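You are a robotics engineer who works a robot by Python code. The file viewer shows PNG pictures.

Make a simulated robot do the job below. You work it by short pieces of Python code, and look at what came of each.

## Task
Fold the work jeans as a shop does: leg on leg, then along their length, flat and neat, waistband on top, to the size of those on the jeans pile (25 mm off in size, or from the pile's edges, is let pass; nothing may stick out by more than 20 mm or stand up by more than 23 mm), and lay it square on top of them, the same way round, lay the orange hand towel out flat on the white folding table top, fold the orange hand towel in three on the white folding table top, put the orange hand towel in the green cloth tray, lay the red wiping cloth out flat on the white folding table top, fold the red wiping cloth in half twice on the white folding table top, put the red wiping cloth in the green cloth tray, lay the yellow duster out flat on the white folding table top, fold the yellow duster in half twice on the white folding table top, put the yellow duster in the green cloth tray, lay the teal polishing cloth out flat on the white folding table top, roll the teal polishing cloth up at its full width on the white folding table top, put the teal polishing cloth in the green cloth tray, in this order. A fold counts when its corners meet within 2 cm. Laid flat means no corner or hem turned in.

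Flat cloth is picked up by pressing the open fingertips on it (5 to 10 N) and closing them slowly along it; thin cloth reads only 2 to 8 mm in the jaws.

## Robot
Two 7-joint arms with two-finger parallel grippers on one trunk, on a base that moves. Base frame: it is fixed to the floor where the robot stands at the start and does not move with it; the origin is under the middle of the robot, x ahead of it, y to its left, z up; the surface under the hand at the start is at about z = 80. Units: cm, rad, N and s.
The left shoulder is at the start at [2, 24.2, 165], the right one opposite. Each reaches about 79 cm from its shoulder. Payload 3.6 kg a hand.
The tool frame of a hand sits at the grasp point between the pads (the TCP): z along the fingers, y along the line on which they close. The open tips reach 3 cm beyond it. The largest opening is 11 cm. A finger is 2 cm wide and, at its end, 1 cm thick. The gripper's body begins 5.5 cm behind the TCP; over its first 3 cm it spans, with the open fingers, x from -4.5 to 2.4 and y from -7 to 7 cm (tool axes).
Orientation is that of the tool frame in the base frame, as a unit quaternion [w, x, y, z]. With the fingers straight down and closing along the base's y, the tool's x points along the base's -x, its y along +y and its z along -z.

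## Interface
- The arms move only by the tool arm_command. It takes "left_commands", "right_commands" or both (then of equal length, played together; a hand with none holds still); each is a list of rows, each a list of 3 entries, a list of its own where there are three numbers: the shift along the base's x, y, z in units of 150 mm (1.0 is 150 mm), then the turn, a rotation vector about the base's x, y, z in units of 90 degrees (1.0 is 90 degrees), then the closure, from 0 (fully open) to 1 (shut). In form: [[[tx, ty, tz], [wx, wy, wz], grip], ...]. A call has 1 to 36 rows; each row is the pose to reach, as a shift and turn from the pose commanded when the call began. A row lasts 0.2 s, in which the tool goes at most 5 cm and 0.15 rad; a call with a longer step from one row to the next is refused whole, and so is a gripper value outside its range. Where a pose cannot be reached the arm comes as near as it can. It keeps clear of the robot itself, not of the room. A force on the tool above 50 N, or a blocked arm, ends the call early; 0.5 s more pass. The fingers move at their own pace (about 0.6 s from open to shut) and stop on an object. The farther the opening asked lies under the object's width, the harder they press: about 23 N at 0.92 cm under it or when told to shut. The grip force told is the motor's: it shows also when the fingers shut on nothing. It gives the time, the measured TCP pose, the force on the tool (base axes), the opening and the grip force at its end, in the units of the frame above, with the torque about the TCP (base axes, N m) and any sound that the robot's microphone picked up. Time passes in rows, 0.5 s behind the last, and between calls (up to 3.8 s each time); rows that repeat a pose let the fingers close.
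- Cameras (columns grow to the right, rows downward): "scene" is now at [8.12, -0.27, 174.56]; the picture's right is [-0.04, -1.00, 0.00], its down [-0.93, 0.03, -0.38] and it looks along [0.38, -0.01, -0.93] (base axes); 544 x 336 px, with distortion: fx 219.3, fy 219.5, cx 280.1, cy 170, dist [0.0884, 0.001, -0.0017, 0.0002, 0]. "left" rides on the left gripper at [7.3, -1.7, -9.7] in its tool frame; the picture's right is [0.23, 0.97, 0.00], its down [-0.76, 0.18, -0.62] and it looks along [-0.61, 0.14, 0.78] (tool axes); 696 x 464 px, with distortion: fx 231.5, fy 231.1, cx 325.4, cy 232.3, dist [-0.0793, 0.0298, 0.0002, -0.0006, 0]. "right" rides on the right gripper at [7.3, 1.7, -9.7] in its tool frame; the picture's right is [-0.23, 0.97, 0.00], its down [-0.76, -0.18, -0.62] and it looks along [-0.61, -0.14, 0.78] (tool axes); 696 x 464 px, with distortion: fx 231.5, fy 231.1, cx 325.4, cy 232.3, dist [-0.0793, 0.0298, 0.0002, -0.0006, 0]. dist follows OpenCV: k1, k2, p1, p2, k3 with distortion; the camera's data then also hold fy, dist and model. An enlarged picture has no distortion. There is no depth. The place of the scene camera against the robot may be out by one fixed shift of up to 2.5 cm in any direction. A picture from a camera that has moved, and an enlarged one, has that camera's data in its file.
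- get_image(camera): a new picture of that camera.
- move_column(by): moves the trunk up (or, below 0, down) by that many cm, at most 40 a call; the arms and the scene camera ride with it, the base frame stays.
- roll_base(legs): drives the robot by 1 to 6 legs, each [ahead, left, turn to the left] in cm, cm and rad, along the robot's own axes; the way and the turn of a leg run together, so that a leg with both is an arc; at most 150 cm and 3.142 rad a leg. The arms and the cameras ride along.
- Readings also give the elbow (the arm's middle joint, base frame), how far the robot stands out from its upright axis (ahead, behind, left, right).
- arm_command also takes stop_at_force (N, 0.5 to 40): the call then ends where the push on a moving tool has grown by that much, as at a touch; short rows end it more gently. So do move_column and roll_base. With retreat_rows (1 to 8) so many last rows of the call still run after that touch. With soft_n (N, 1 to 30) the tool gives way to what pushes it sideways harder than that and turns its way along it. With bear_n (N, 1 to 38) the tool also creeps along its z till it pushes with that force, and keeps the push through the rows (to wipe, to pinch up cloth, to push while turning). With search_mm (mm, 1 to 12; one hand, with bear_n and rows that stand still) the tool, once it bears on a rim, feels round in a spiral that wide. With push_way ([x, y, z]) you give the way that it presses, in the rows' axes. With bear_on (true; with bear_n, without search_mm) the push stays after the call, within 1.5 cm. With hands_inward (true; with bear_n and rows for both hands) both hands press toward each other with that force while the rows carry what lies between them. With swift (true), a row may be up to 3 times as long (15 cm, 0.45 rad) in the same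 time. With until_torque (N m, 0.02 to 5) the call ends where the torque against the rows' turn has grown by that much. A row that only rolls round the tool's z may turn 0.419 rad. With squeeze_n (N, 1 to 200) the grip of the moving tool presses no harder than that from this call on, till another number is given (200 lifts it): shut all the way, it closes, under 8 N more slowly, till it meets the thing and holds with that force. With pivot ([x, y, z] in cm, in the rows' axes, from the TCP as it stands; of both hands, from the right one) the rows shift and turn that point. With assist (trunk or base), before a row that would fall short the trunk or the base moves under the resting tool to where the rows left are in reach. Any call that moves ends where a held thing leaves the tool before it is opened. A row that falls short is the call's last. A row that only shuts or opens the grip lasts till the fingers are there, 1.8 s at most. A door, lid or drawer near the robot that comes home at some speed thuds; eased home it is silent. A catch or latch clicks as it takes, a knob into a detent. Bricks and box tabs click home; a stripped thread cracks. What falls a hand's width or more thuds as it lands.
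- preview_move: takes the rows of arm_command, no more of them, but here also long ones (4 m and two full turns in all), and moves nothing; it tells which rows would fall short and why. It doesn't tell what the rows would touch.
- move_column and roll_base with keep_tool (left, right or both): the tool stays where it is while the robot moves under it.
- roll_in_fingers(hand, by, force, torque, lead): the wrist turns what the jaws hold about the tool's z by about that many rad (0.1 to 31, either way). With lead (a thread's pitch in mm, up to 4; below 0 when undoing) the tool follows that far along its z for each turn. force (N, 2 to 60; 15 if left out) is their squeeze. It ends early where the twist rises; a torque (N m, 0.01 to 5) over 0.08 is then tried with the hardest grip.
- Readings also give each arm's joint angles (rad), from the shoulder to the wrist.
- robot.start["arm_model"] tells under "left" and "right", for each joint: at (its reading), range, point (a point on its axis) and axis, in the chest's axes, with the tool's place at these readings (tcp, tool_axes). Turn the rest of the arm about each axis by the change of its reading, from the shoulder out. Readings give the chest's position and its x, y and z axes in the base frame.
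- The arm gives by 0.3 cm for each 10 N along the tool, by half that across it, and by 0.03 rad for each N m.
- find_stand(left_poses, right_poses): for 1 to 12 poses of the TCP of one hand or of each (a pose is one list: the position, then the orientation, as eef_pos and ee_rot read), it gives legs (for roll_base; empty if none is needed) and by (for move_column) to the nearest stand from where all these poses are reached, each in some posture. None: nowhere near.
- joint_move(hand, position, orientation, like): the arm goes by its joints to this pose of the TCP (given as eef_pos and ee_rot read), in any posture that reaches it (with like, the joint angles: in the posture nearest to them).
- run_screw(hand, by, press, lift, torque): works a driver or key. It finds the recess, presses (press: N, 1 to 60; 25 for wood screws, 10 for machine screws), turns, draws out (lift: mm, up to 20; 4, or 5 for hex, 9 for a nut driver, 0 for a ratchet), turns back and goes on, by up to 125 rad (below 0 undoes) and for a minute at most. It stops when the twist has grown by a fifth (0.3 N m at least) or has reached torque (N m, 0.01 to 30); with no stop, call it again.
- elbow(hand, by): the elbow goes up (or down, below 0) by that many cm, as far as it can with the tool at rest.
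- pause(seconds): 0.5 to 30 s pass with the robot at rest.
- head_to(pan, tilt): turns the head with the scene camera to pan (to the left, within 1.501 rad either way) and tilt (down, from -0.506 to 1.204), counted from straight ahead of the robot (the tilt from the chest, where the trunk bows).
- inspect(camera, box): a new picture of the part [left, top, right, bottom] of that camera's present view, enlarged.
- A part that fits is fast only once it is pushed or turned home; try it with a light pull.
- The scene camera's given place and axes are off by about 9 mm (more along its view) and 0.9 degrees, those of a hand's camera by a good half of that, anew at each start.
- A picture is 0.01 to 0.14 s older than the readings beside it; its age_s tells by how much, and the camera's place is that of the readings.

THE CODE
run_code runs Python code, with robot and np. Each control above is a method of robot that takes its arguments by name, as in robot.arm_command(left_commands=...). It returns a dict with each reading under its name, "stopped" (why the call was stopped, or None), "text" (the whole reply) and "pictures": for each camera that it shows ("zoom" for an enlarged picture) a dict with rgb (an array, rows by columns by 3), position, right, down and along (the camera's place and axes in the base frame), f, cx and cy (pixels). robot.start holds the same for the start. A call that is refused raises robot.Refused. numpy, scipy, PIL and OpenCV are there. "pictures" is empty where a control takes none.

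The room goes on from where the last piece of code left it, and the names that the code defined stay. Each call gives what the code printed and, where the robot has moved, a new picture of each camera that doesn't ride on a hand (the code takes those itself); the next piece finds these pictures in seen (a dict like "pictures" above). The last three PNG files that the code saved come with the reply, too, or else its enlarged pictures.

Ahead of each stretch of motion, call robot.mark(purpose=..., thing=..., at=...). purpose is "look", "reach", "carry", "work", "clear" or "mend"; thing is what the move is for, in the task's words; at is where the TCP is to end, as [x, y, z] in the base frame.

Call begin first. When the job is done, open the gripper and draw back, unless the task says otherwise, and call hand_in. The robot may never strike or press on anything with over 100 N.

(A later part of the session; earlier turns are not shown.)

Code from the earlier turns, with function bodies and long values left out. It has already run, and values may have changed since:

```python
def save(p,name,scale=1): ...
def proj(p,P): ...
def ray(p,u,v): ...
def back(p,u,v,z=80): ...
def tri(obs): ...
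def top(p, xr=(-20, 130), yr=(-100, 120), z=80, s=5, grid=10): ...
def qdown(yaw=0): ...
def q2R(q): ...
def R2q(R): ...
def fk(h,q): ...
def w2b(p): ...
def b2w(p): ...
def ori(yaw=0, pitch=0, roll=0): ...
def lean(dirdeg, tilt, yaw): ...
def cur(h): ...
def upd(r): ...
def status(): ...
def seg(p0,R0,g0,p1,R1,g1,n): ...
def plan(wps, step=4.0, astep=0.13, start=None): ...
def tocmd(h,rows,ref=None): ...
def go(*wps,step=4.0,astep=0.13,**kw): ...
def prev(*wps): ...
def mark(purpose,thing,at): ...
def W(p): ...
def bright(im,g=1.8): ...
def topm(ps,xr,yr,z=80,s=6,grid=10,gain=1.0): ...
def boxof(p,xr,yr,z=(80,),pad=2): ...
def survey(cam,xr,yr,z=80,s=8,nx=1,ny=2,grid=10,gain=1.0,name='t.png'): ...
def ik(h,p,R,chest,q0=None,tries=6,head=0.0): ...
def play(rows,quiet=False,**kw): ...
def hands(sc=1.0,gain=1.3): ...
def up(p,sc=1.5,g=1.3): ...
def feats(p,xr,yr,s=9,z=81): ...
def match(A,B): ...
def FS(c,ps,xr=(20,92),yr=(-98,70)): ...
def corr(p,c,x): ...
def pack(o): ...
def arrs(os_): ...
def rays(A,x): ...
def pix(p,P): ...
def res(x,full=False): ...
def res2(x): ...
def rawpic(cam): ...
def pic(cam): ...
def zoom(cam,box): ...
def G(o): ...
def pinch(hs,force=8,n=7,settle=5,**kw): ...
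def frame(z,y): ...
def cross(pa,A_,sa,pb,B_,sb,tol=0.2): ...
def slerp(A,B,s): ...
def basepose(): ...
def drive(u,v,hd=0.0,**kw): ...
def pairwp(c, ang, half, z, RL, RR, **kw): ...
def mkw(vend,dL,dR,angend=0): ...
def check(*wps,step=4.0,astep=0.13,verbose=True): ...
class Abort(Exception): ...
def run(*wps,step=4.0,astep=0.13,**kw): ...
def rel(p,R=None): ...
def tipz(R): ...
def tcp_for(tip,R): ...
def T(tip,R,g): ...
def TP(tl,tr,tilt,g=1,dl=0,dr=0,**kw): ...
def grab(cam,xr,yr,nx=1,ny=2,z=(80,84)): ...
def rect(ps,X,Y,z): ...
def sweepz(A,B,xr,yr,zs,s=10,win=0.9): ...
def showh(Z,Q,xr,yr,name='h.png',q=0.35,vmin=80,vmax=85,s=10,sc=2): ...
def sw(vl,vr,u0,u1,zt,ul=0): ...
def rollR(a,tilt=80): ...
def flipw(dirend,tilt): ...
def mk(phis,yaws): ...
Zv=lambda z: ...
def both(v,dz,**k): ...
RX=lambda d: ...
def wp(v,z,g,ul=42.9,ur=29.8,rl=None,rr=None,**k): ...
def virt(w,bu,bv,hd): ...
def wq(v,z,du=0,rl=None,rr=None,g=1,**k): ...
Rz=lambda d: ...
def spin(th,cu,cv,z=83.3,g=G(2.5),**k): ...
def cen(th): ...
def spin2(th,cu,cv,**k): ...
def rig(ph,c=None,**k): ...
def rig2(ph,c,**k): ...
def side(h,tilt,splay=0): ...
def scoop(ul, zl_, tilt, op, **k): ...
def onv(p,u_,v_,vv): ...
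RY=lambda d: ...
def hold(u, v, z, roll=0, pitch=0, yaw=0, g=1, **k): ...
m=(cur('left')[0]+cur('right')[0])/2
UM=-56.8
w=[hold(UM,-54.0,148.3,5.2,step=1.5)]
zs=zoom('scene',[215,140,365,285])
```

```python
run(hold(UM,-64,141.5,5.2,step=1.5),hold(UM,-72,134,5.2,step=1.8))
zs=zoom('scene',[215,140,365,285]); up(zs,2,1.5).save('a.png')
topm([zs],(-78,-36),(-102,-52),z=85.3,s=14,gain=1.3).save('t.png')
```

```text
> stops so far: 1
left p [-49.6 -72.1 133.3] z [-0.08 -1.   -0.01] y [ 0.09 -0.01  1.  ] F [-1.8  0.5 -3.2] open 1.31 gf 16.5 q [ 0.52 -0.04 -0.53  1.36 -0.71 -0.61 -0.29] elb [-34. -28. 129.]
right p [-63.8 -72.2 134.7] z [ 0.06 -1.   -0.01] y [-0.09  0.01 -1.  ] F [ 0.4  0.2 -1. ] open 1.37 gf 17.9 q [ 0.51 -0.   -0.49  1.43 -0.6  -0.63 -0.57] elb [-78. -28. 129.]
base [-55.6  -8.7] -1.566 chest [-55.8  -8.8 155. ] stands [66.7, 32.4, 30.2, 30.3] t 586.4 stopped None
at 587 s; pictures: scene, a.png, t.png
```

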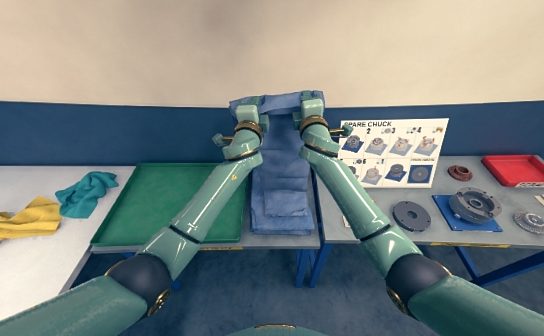

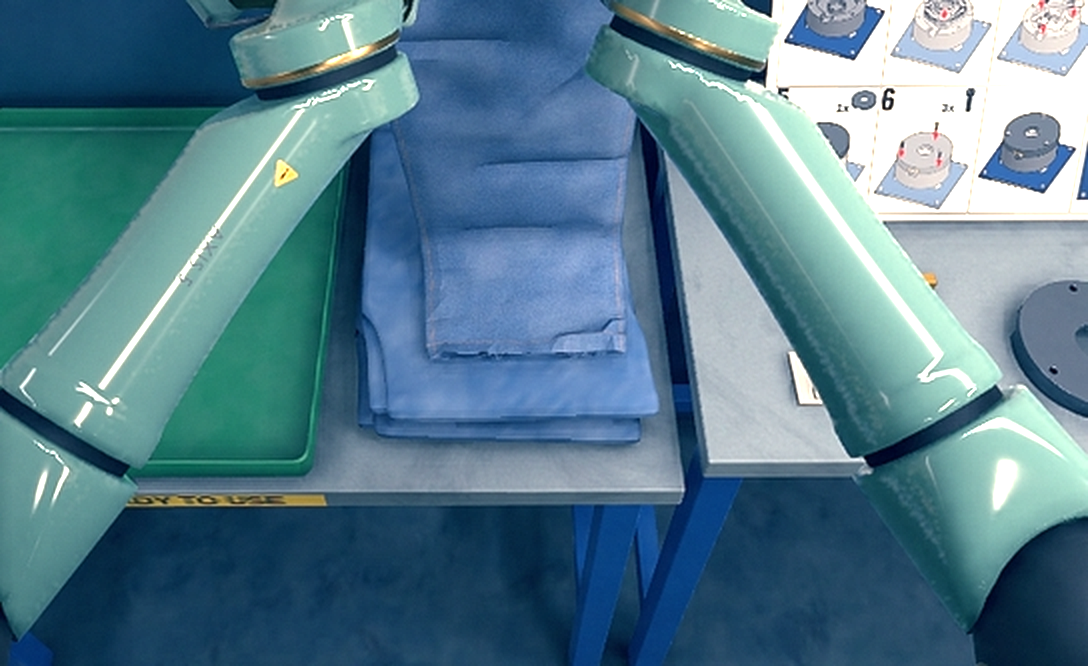

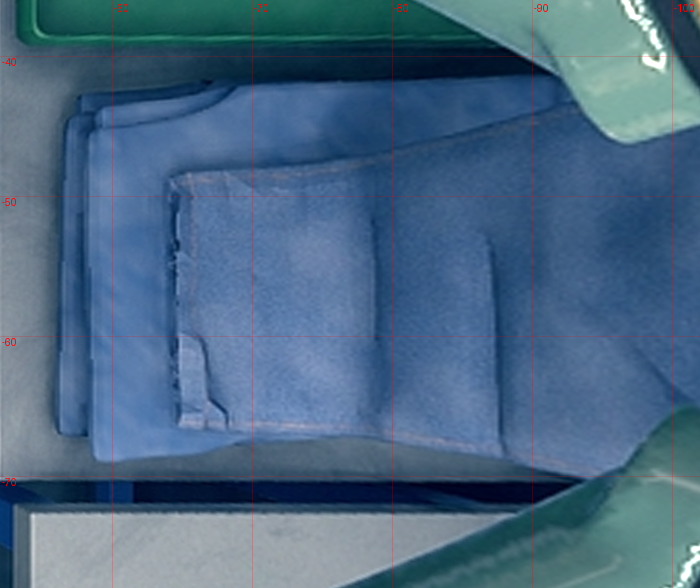

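```python
drive(-55.6,-20,-90,keep_tool='both')
r=upd(robot.move_column(by=-15,keep_tool='both')); print(r['stopped']); status()
print(check(hold(UM,-89,117,5.2),hold(UM,-80,108,4),hold(UM,-66,94,2,10,-3),hold(UM,-62,89,0,15,-5)))
```

```text
left p [-49.5 -72.2 133.4] z [-0.07 -1.   -0.01] y [ 0.09 -0.01  1.  ] F [-0.4  0.9 -3.5] open 1.31 gf 17.1 q [ 0.21  0.04 -0.59  1.83 -0.65 -0.8  -0.38] elb [-32. -31. 125.]
right p [-63.9 -72.2 134.6] z [ 0.06 -1.   -0.01] y [-0.09  0.01 -1.  ] F [ 0.8 -1.  -2. ] open 1.37 gf 17.2 q [ 0.2   0.05 -0.55  1.89 -0.56 -0.81 -0.65] elb [-80. -31. 125.]
base [-55.7 -20. ] -1.566 chest [-55.8 -20.1 155. ] stands [55.3, 31.1, 30.7, 30.8] t 593.0 stopped None
None
left p [-49.6 -72.3 133.4] z [-0.07 -1.   -0.01] y [ 0.09 -0.02  1.  ] F [ 0.3  0.6 -3.6] open 1.31 gf 17.2 q [ 0.44 -0.08 -0.54  2.09 -0.17 -1.26 -0.7 ] elb [-36. -38. 113.]
right p [-63.8 -72.3 134.7] z [ 0.06 -1.   -0.01] y [-0.09  0.01 -1.  ] F [ 0.5  0.1 -2.3] open 1.37 gf 17.8 q [ 0.46 -0.08 -0.49  2.13 -0.11 -1.29 -0.92] elb [-76. -38. 113.]
base [-55.7 -20. ] -1.566 chest [-55.7 -20.9 140. ] stands [55.4, 31.1, 30.0, 29.9] t 596.1 stopped None
True
at 596 s; pictures: scene
```

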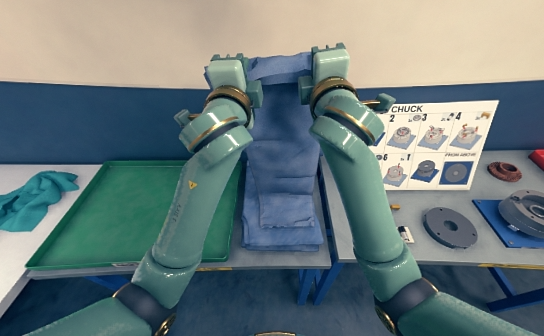

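```python
run(hold(UM,-89,117.5,5.2,step=2.2),hold(UM,-88,114.5,5.2,step=1.5),hold(UM,-76,103.5,5.0,step=2.0))
zs=zoom('scene',[205,120,365,270]); up(zs,2,1.5).save('a.png')
a,b=hands(gain=1.6)
```

```text
> stops so far: 1
left p [-49.6 -75.8 102.8] z [-0.07 -1.   -0.  ] y [ 0.09 -0.01  1.  ] F [-0.7 -0.1 -2.1] open 1.32 gf 16.6 q [ 0.28 -0.02 -0.59  1.19 -1.58 -0.59  0.56] elb [-34. -33. 110.]
right p [-64.  -75.9 104.2] z [ 0.06 -1.   -0.02] y [-0.09  0.01 -1.  ] F [ 1.5 -0.6 -1.6] open 1.36 gf 17.7 q [ 0.21 -0.04 -0.45  1.3  -1.56 -0.46  0.2 ] elb [-77. -31. 110.]
base [-55.7 -20. ] -1.566 chest [-55.7 -20.9 140. ] stands [59.1, 31.1, 30.5, 30.0] t 602.3 stopped None
at 603 s; pictures: scene, a.png, hands.png
```

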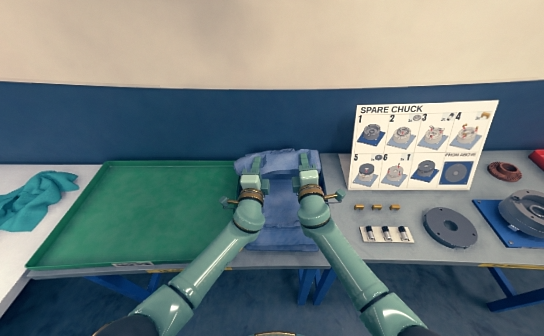

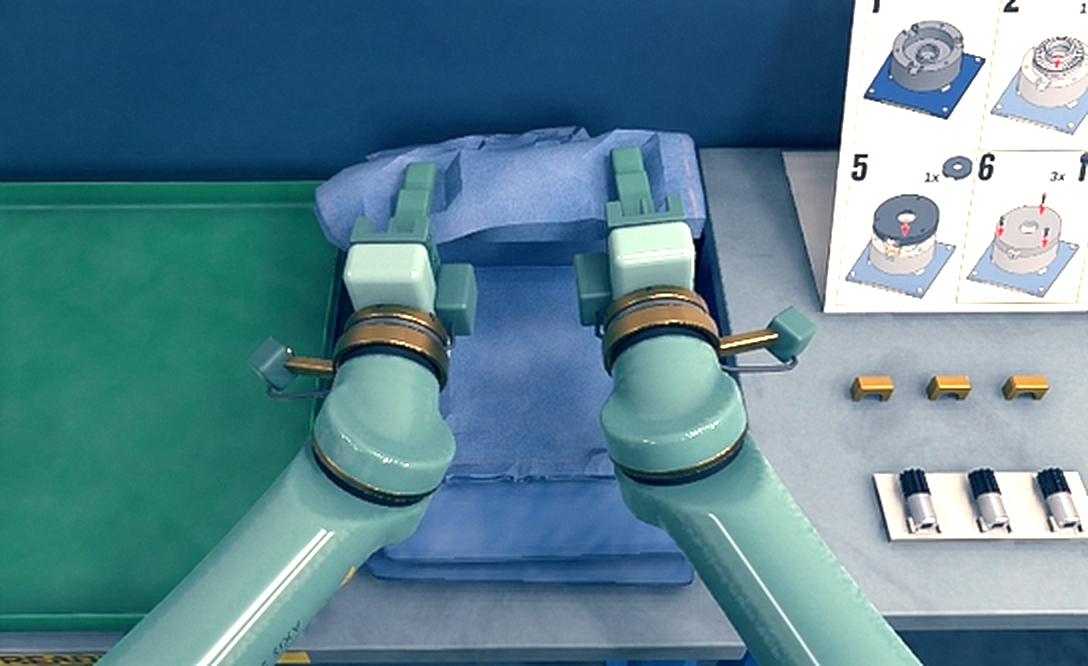

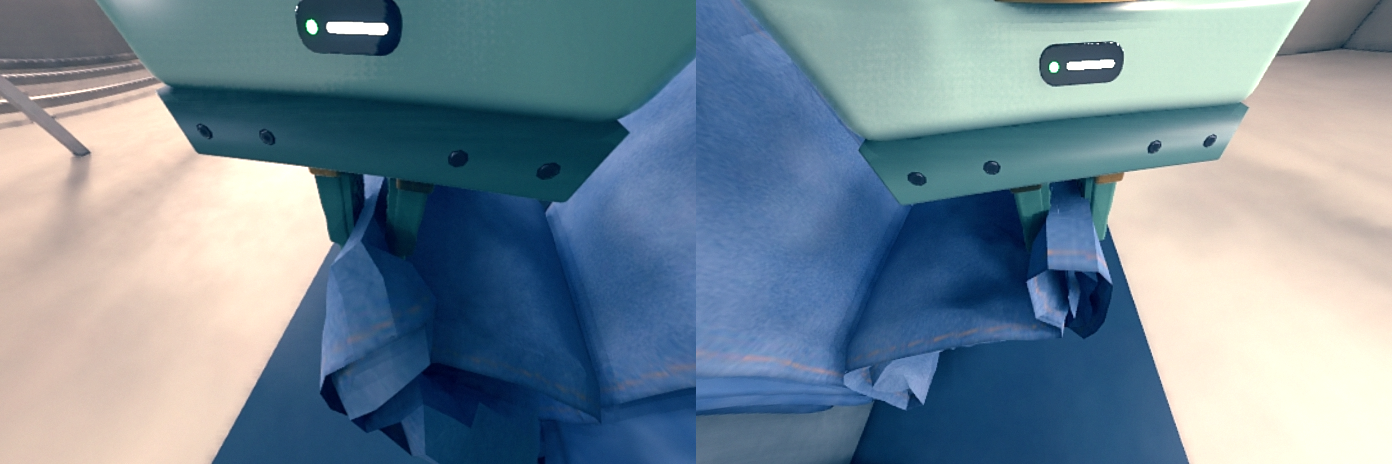

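```python
run(hold(UM,-67.5,95.5,3,6,-2,step=2.0),hold(UM,-62,89.3,0.5,13,-4,step=1.5))
zs=zoom('scene',[205,120,365,270]); up(zs,2,1.5).save('a.png')
topm([zs],(-78,-36),(-102,-52),z=87.5,s=14,gain=1.3).save('t.png')
a,b=hands(gain=1.6)
```

```text
> stops so far: 1
left p [-49.6 -62.6  89.4] z [-0.14 -0.96 -0.24] y [-0.   -0.24  0.97] F [ 0.2  0.2 -0.2] open 1.27 gf 15.8 q [ 0.02  0.07 -0.71  1.18 -1.62 -0.63  0.64] elb [-31. -25. 108.]
right p [-64.  -61.4  89.4] z [-0.   -0.97 -0.23] y [ 0.    0.23 -0.97] F [ 1.  -2.6 -0.7] open 1.3 gf 17.4 q [-0.06 -0.   -0.58  1.2  -1.69 -0.71  0.64] elb [-78. -22. 109.]
base [-55.7 -20. ] -1.566 chest [-55.7 -20.9 140. ] stands [46.1, 31.1, 31.8, 30.5] t 605.6 stopped None
at 606 s; pictures: scene, a.png, t.png, hands.png
```

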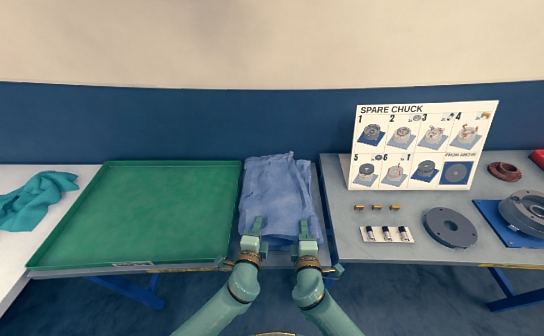

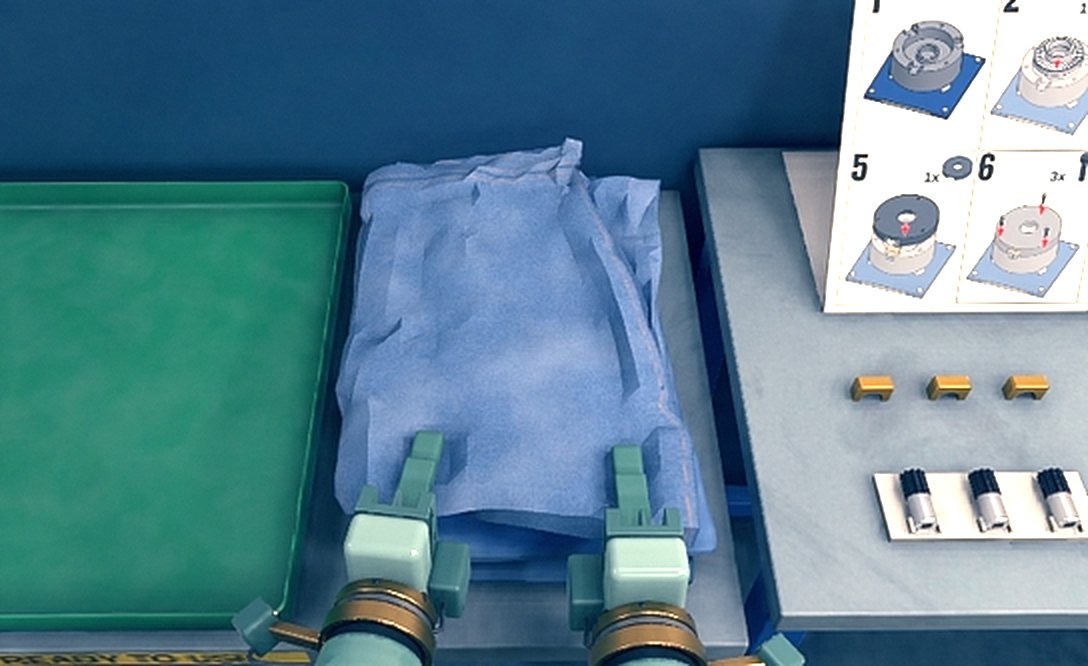

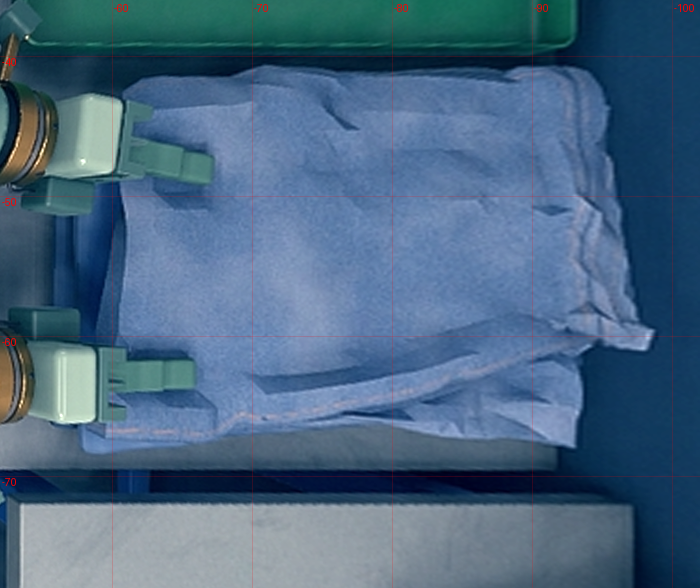

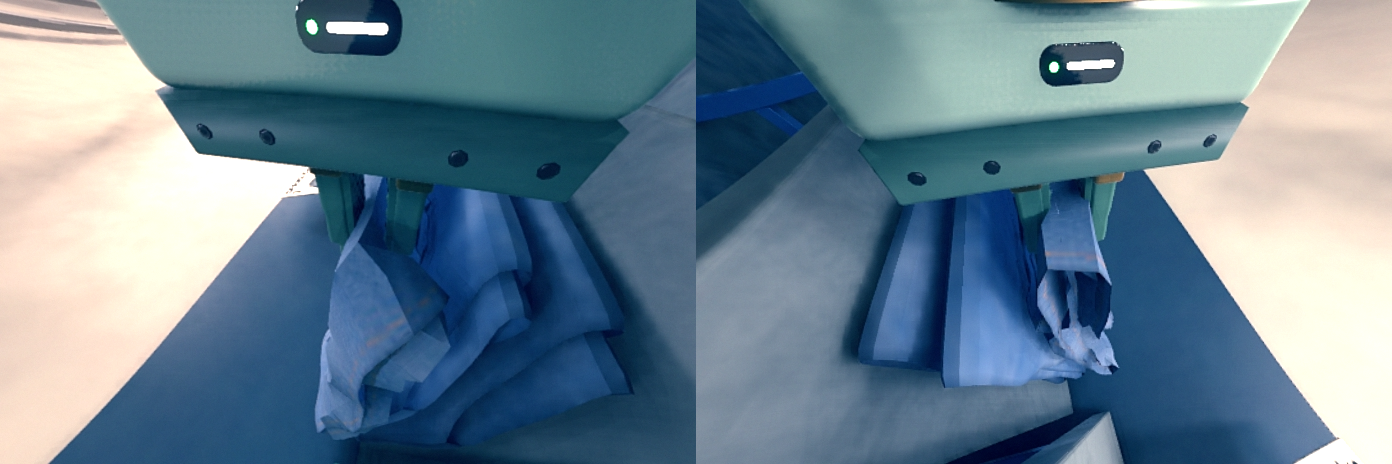

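```python
mark('clear','work jeans',(UM,-50,97))
zt=hold(0,0,0,0,13,-4)['right'][1].apply([0,0,1])
run(hold(UM,-62.2,88.6,0,13,-4,n=2),hold(UM,-62.4,89.8,0,13,-4,g=G(4),n=4),
    hold(UM-0.3,-58.5,89.6,0,13,-4,g=G(5),step=1.3),hold(UM-0.5,-54,90.0,0,13,-4,g=G(5),step=1.5),hold(UM-0.5,-53,96,0,20,-2,g=G(5),step=3),squeeze_n=200)
zs=zoom('scene',[215,135,350,265]); up(zs,2,1.5).save('a.png')
topm([zs],(-78,-36),(-102,-52),z=87.5,s=14,gain=1.3).save('t.png')
a,b=hands(gain=1.6)
```

```text
> stops so far: 1
left p [-50.2 -53.   95.9] z [-0.11 -0.93 -0.35] y [-0.01 -0.35  0.94] F [0.6 0.3 0.4] open 5.0 gf 0.0 q [-0.38  0.04 -0.59  1.76 -1.17 -0.58 -0.13] elb [-32. -13. 110.]
right p [-64.5 -52.9  95.9] z [ 0.03 -0.94 -0.35] y [ 0.01  0.35 -0.94] F [-0.2  0.9 -0.3] open 5.05 gf 0.0 q [-0.46 -0.03 -0.46  1.79 -1.27 -0.5  -0.14] elb [-77. -11. 111.]
base [-55.7 -20. ] -1.566 chest [-55.8 -20.7 140. ] stands [37.2, 31.1, 30.8, 30.1] t 610.1 stopped None
at 610 s; pictures: scene, a.png, t.png, hands.png
```

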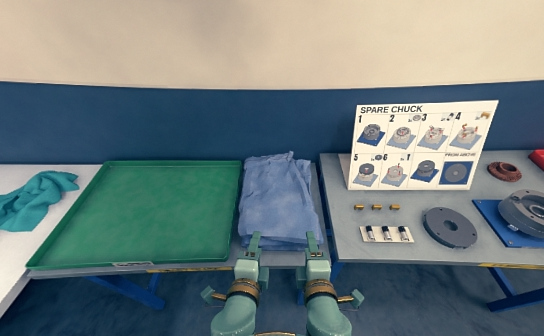

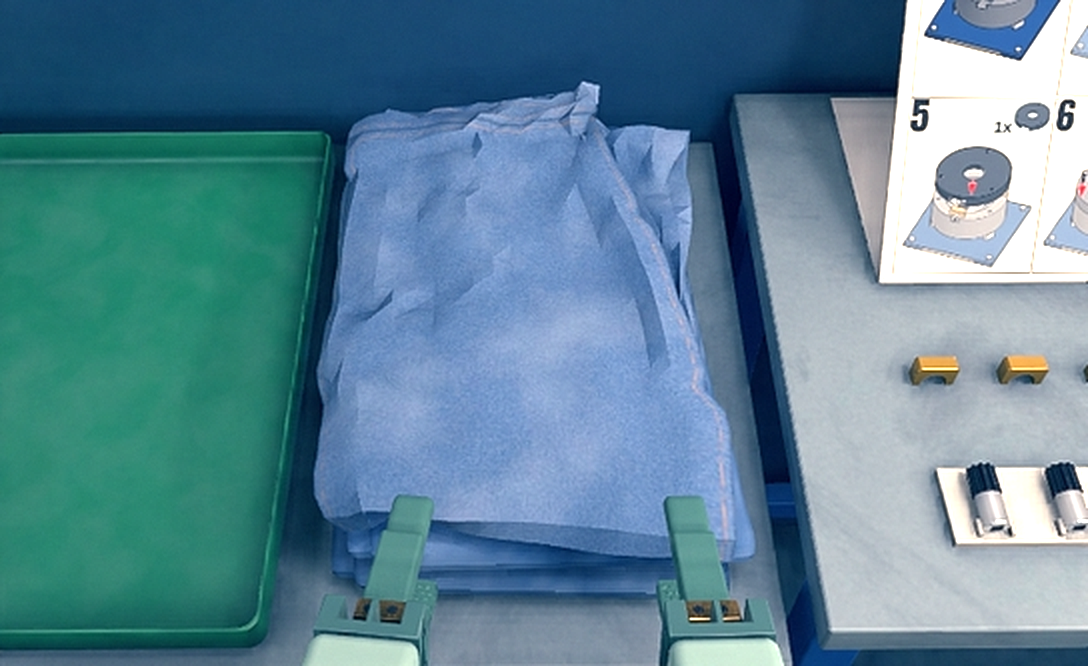

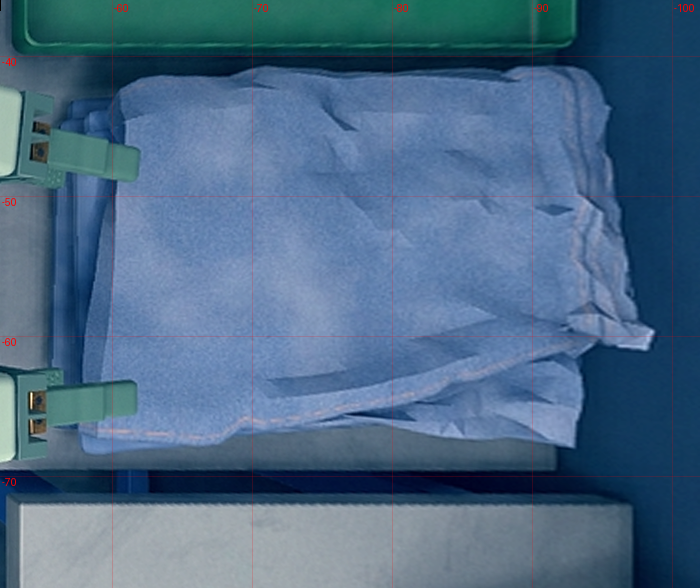

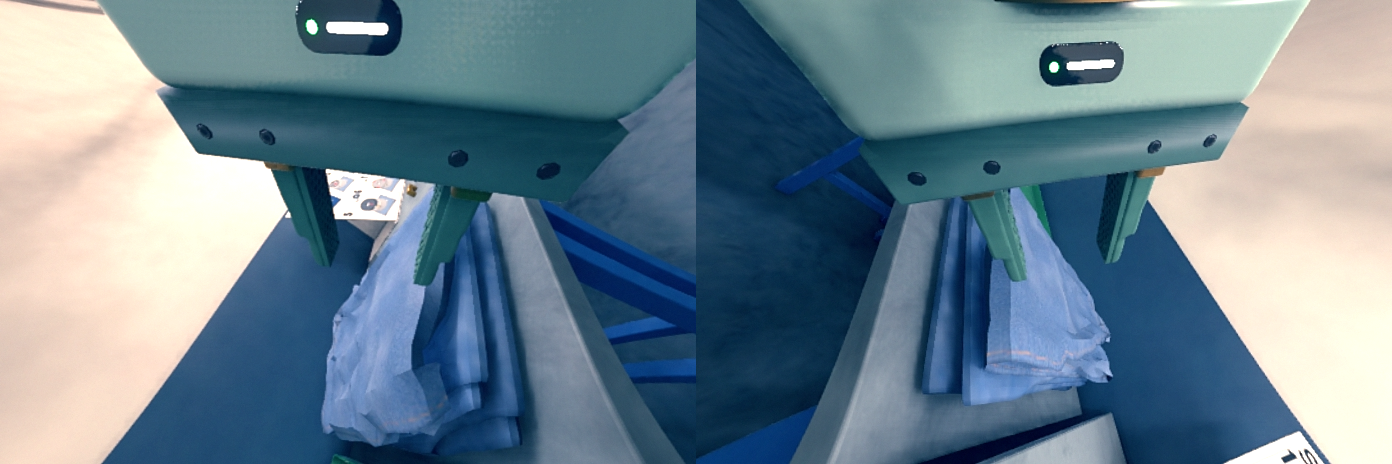

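```python
p=pic('left'); zl=zoom('left',[265,15,375,215]); up(zl,1.5,1.4).save('c.png'); print(zl['rgb'].shape)
p=pic('right'); zr=zoom('right',[270,55,400,215]); up(zr,1.5,1.4).save('b.png')
xr,yr=(-72,-38),(-101,-55)
A=grab('right',xr,yr,1,2,(84,91)); B=grab('left',xr,yr,1,2,(84,91)); C=grab('scene',xr,yr,1,2,(84,91))
Z,Q=sweepz(A,B,xr,yr,np.arange(83,93,0.15)); showh(Z,Q,xr,yr,'h.png',vmin=84,vmax=92)
```

```text
(460, 696, 3)
at 610 s; pictures: c.png, b.png, h.png
```

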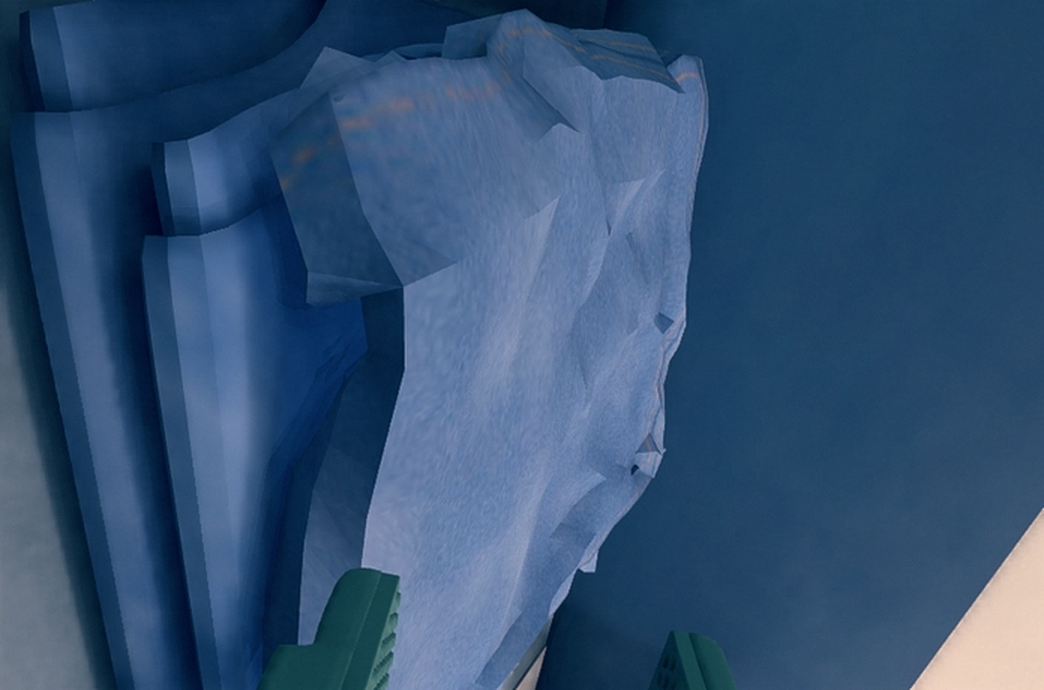

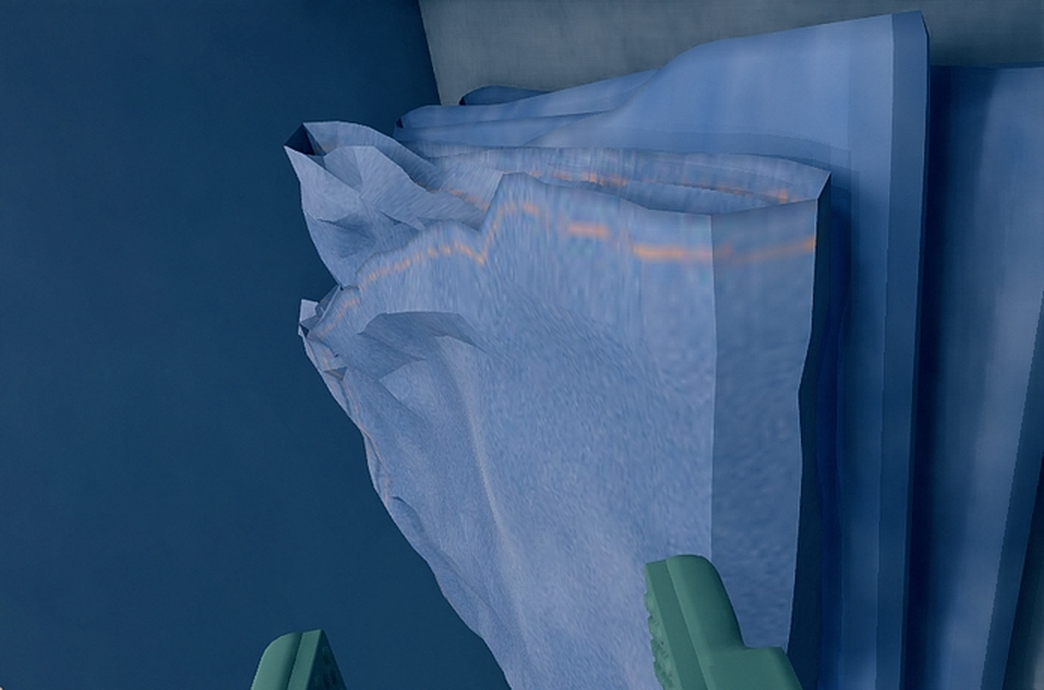

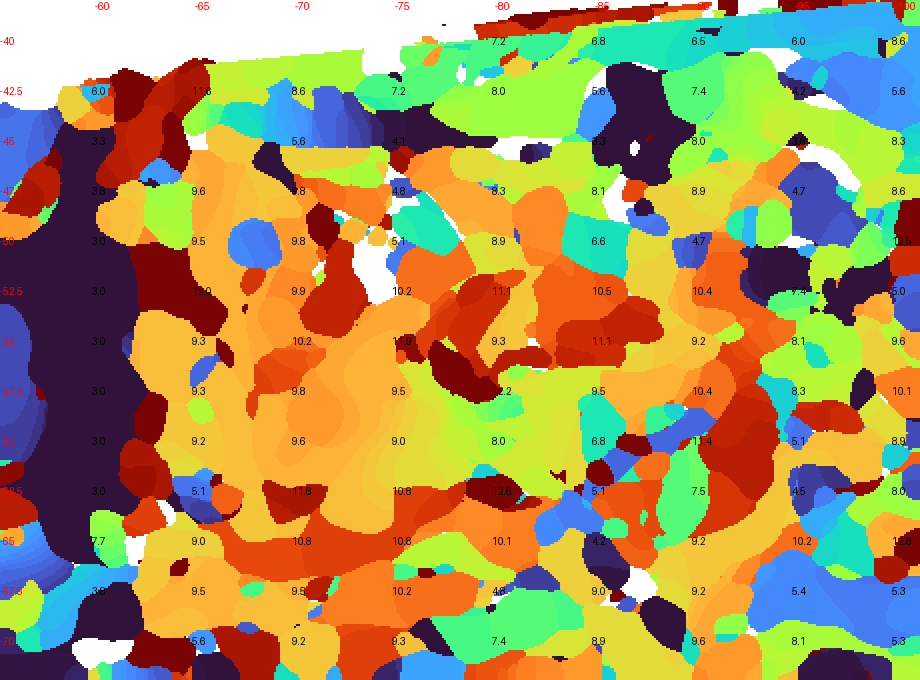

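```python
S={'wR':(599,85),'wR2':(583,82),'wR3':(597,108),'knee':(690,131),'FRtop':(727,535),'FRmid':(732,556),'kink':(724,412),'pileFR':(755,553),'wL':(349,130),'wL2':(386,109),'FL':(315,497),'FL2':(331,525),'crotch':(316,370),'wMid':(481,131)}
cross(zs,S,2,zr,{'knee':(285,146),'knee2':(305,122),'w1':(300,300),'w2':(299,331),'w3':(318,302),'FRtop':(712,214),'FRmid':(817,199),'FRlow':(830,172),'kink':(505,173),'pileFR':(922,12),'pileFR2':(892,14)},1.5,tol=0.35)
print()
cross(zs,S,2,zl,{'wL':(700,57),'wL2':(708,125),'FL':(272,145),'FL2':(330,92),'FL3':(327,47),'wR':(665,450),'wR2':(655,477),'knee':(595,572),'crotch':(525,10),'wMid':(672,320),'f':(403,287),'f2':(309,304)},1.5,tol=0.35)
print()
cross(zr,{'knee':(285,146),'w1':(300,300),'w2':(299,331),'w3':(318,302)},1.5,zl,{'wR':(665,450),'wR2':(655,477),'knee':(595,572),'wR3':(660,420)},1.5,tol=0.35)
```

```text
wR [('w2', [-60.8, -94.5, 91.1], 0.14), ('w3', [-61.2, -96.5, 89.4], 0.35)]
wR2 [('kink', [-61.1, -115.7, 71.0], 0.1)]
wR3 [('kink', [-62.1, -109.7, 73.2], 0.04)]
knee []
FRtop [('FRmid', [-67.5, -60.5, 84.8], 0.19), ('FRlow', [-67.7, -60.8, 84.2], 0.29)]
FRmid []
kink []
pileFR [('FRtop', [-68.4, -57.8, 88.6], 0.35), ('FRmid', [-68.4, -58.3, 86.6], 0.16), ('FRlow', [-68.6, -58.6, 86.1], 0.07)]
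wL []
wL2 []
FL []
FL2 []
crotch []
wMid [('FRtop', [-49.3, -134.0, 44.5], 0.0), ('pileFR', [-43.9, -243.0, -69.9], 0.01)]

wR [('wR', [-60.6, -94.3, 91.3], 0.01)]
wR2 []
wR3 [('FL', [-69.6, -184.5, -2.4], 0.29), ('wR', [-60.1, -91.8, 91.5], 0.34)]
knee [('f2', [-80.4, -150.0, 27.5], 0.08)]
FRtop []
FRmid []
kink []
pileFR []
wL []
wL2 []
FL [('wL2', [-42.8, -58.4, 94.8], 0.32), ('crotch', [-42.1, -60.2, 91.1], 0.24)]
FL2 [('FL3', [-43.0, -59.8, 87.8], 0.1), ('wMid', [-44.4, -56.3, 95.6], 0.09)]
crotch [('wL', [-41.8, -67.8, 92.5], 0.09)]
wMid []

knee [('knee', [-68.8, -90.6, 89.7], 0.08)]
w1 [('wR', [-61.7, -97.1, 90.6], 0.31), ('wR2', [-62.4, -93.8, 91.0], 0.27), ('wR3', [-61.1, -100.3, 89.7], 0.19)]
w2 [('wR', [-60.9, -94.8, 91.2], 0.02), ('wR2', [-61.5, -91.8, 91.5], 0.0)]
w3 [('knee', [-64.3, -83.0, 91.3], 0.23), ('wR3', [-60.9, -99.5, 89.3], 0.27)]
at 610 s; pictures: none, as the robot has not moved
```

```python
mark('reach','work jeans (waistband on the pile)',(-58,-88,95))
Rt=lean(-90,42,90)
run(dict(left=((-48,-60,106),slerp(cur('left')[1],Rt,0.5),G(5)),right=((-64,-60,106),slerp(cur('right')[1],Rt,0.5),G(5)),step=4),
    dict(left=((-45.5,-72,122),Rt,G(5)),right=((-63,-72,122),Rt,G(5)),step=4),quiet=True)
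r=upd(robot.move_column(by=-17)); status()
xr,yr=(-72,-38),(-101,-70)
A=grab('right',xr,yr,1,2,(84,91)); B=grab('left',xr,yr,1,2,(84,91))
Z,Q=sweepz(A,B,xr,yr,np.arange(83,93,0.15)); showh(Z,Q,xr,yr,'h.png',vmin=84,vmax=92,sc=3)
topm(A,(-74,-36),(-102,-62),z=88.5,s=20,grid=5,gain=1.4).save('t.png')
a,b=hands(gain=1.4)
```

```text
> stops so far: 1
left p [-45.4 -72.2 105. ] z [ 0.   -0.67 -0.74] y [-1. -0. -0.] F [ 0.7  0.2 -0.7] open 5.0 gf 0.0 q [ 0.81  0.22 -0.68  2.04  1.06 -2.4  -1.5 ] elb [-27. -48. 100.]
right p [-63. -72. 105.] z [ 0.   -0.67 -0.74] y [-1.    0.   -0.01] F [ 0.4 -0.   0.6] open 5.05 gf 0.0 q [ 0.68 -0.06 -0.54  2.    0.78 -2.41 -1.74] elb [-77. -45.  98.]
base [-55.7 -20. ] -1.566 chest [-55.6 -24.1 122.9] stands [55.0, 31.1, 35.8, 30.1] t 616.9 stopped None
at 617 s; pictures: scene, h.png, t.png, hands.png
```

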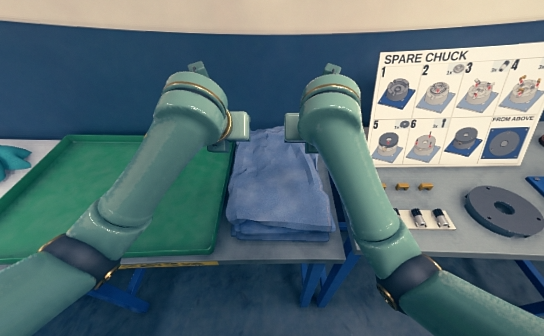

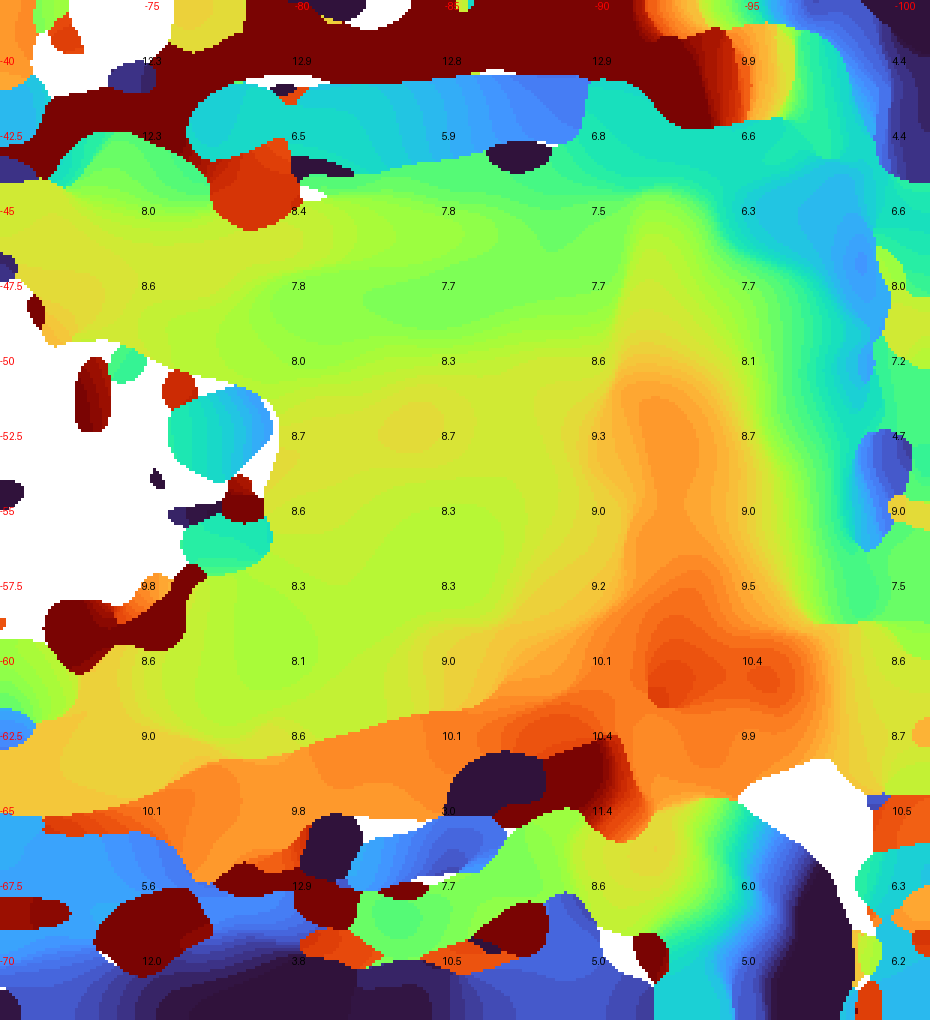

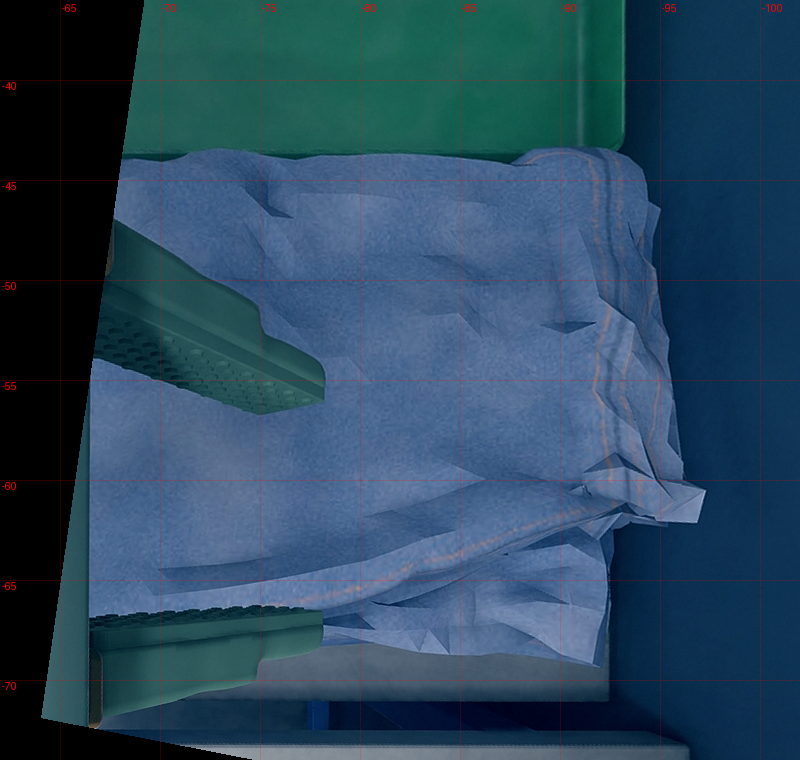

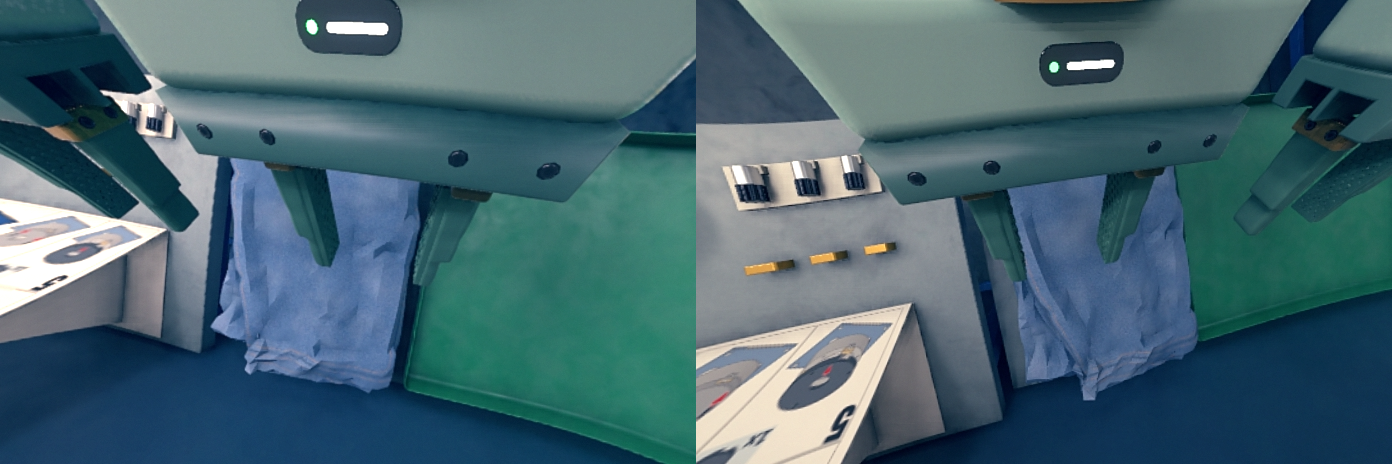

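```python
p=pic('left'); zl=zoom('left',boxof(p,(-70,-41),(-99,-85),(85,91))); up(zl,1.5,1.5).save('c.png')
p=pic('right'); zr=zoom('right',boxof(p,(-70,-41),(-99,-85),(85,91))); up(zr,1.5,1.5).save('b.png')
```

```text
at 617 s; pictures: c.png, b.png
```

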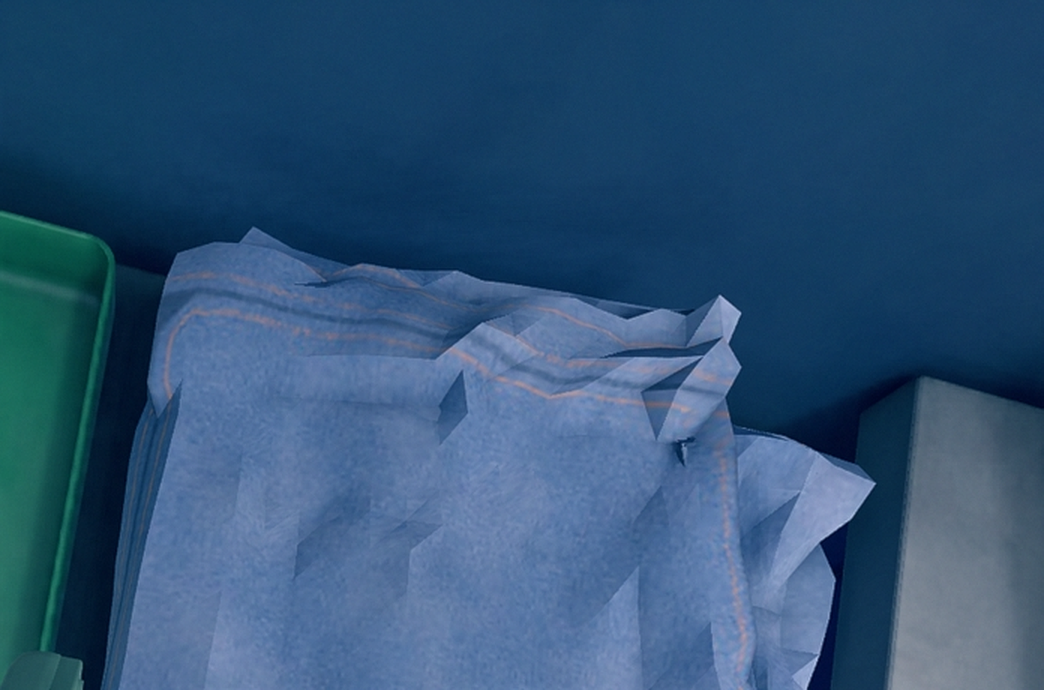

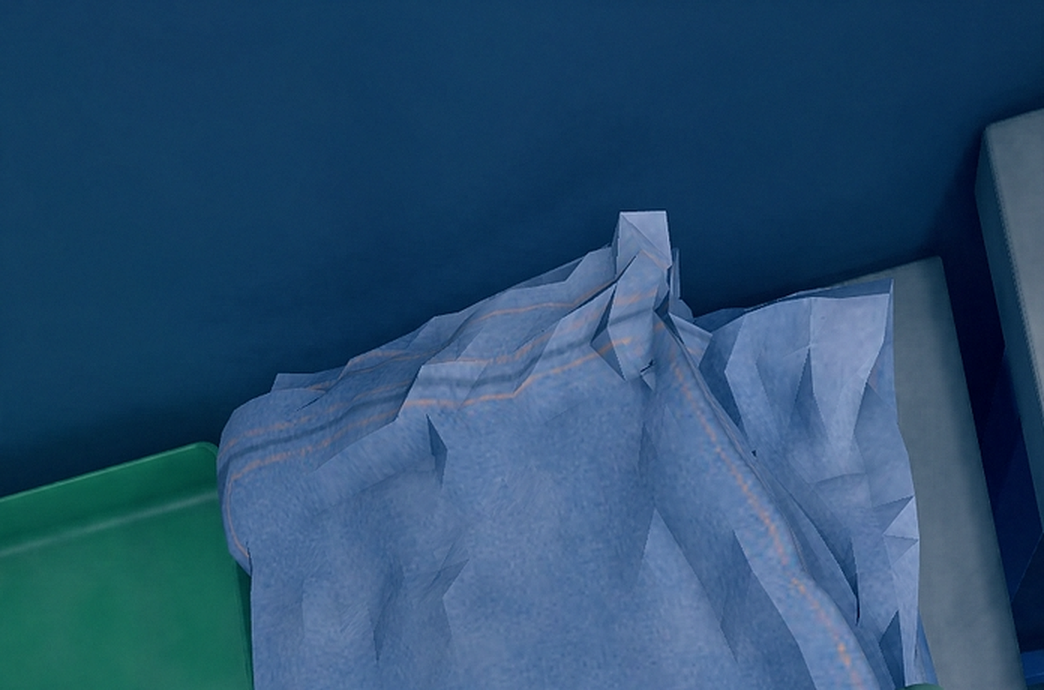

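```python
pairs={'cornerA':((721,295),(620,212)),'cornerB':((741,313),(666,211)),'c2':((722,337),(640,252)),'c3':((741,366),(668,277)),'c4':((658,440),(625,379)),'left1':((254,227),(276,374)),'left2':((177,253),(233,411)),'mid1':((456,271),(434,316)),'mid2':((481,323),(422,365)),'knee':((876,483),(890,292)),'knee2':((815,450),(810,297)),'kneeLow':((835,580),(915,497)),'tray':((103,240),(210,442)),'bench':((920,377),(987,127)),'ridge':((712,625),(735,530)),'n':((463,370),(428,415))}
for k,(a_,b_) in pairs.items():
    X_,e=tri([(zl,a_[0]/1.5,a_[1]/1.5),(zr,b_[0]/1.5,b_[1]/1.5)]); print(k,X_.round(1),round(e[0],2))
print('table corner',back(zr,941/1.5,257/1.5,80).round(1))
p=pic('scene'); zs=zoom('scene',[215,120,345,250]); up(zs,2,1.5).save('a.png')
topm([zs],(-78,-36),(-102,-52),z=86.5,s=14,gain=1.3).save('t.png')
```

```text
cornerA [-60.9 -95.1  90.9] 0.02
cornerB [-62.3 -95.5  90. ] 0.02
c2 [-61.3 -93.9  90.6] 0.05
c3 [-62.  -92.8  90.7] 0.16
c4 [-59.9 -90.2  89.8] 0.03
left1 [-44.9 -96.9  86.2] 0.0
left2 [-42.3 -96.2  85.3] 0.3
mid1 [-52.5 -96.4  87.3] 0.01
mid2 [-52.9 -92.6  90. ] 0.02
knee [-69.1 -91.2  89.2] 0.04
knee2 [-66.5 -91.9  89.1] 0.06
kneeLow [-68.7 -86.3  87.9] 1.47
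tray [-39.2 -97.3  83. ] 0.02
bench [-74.4 -99.3  85.1] 0.0
ridge [-62.7 -84.1  89.9] 0.04
n [-52.6 -91.1  89.6] 0.05
table corner [-72.9 -98.5  80. ]
at 617 s; pictures: a.png, t.png
```

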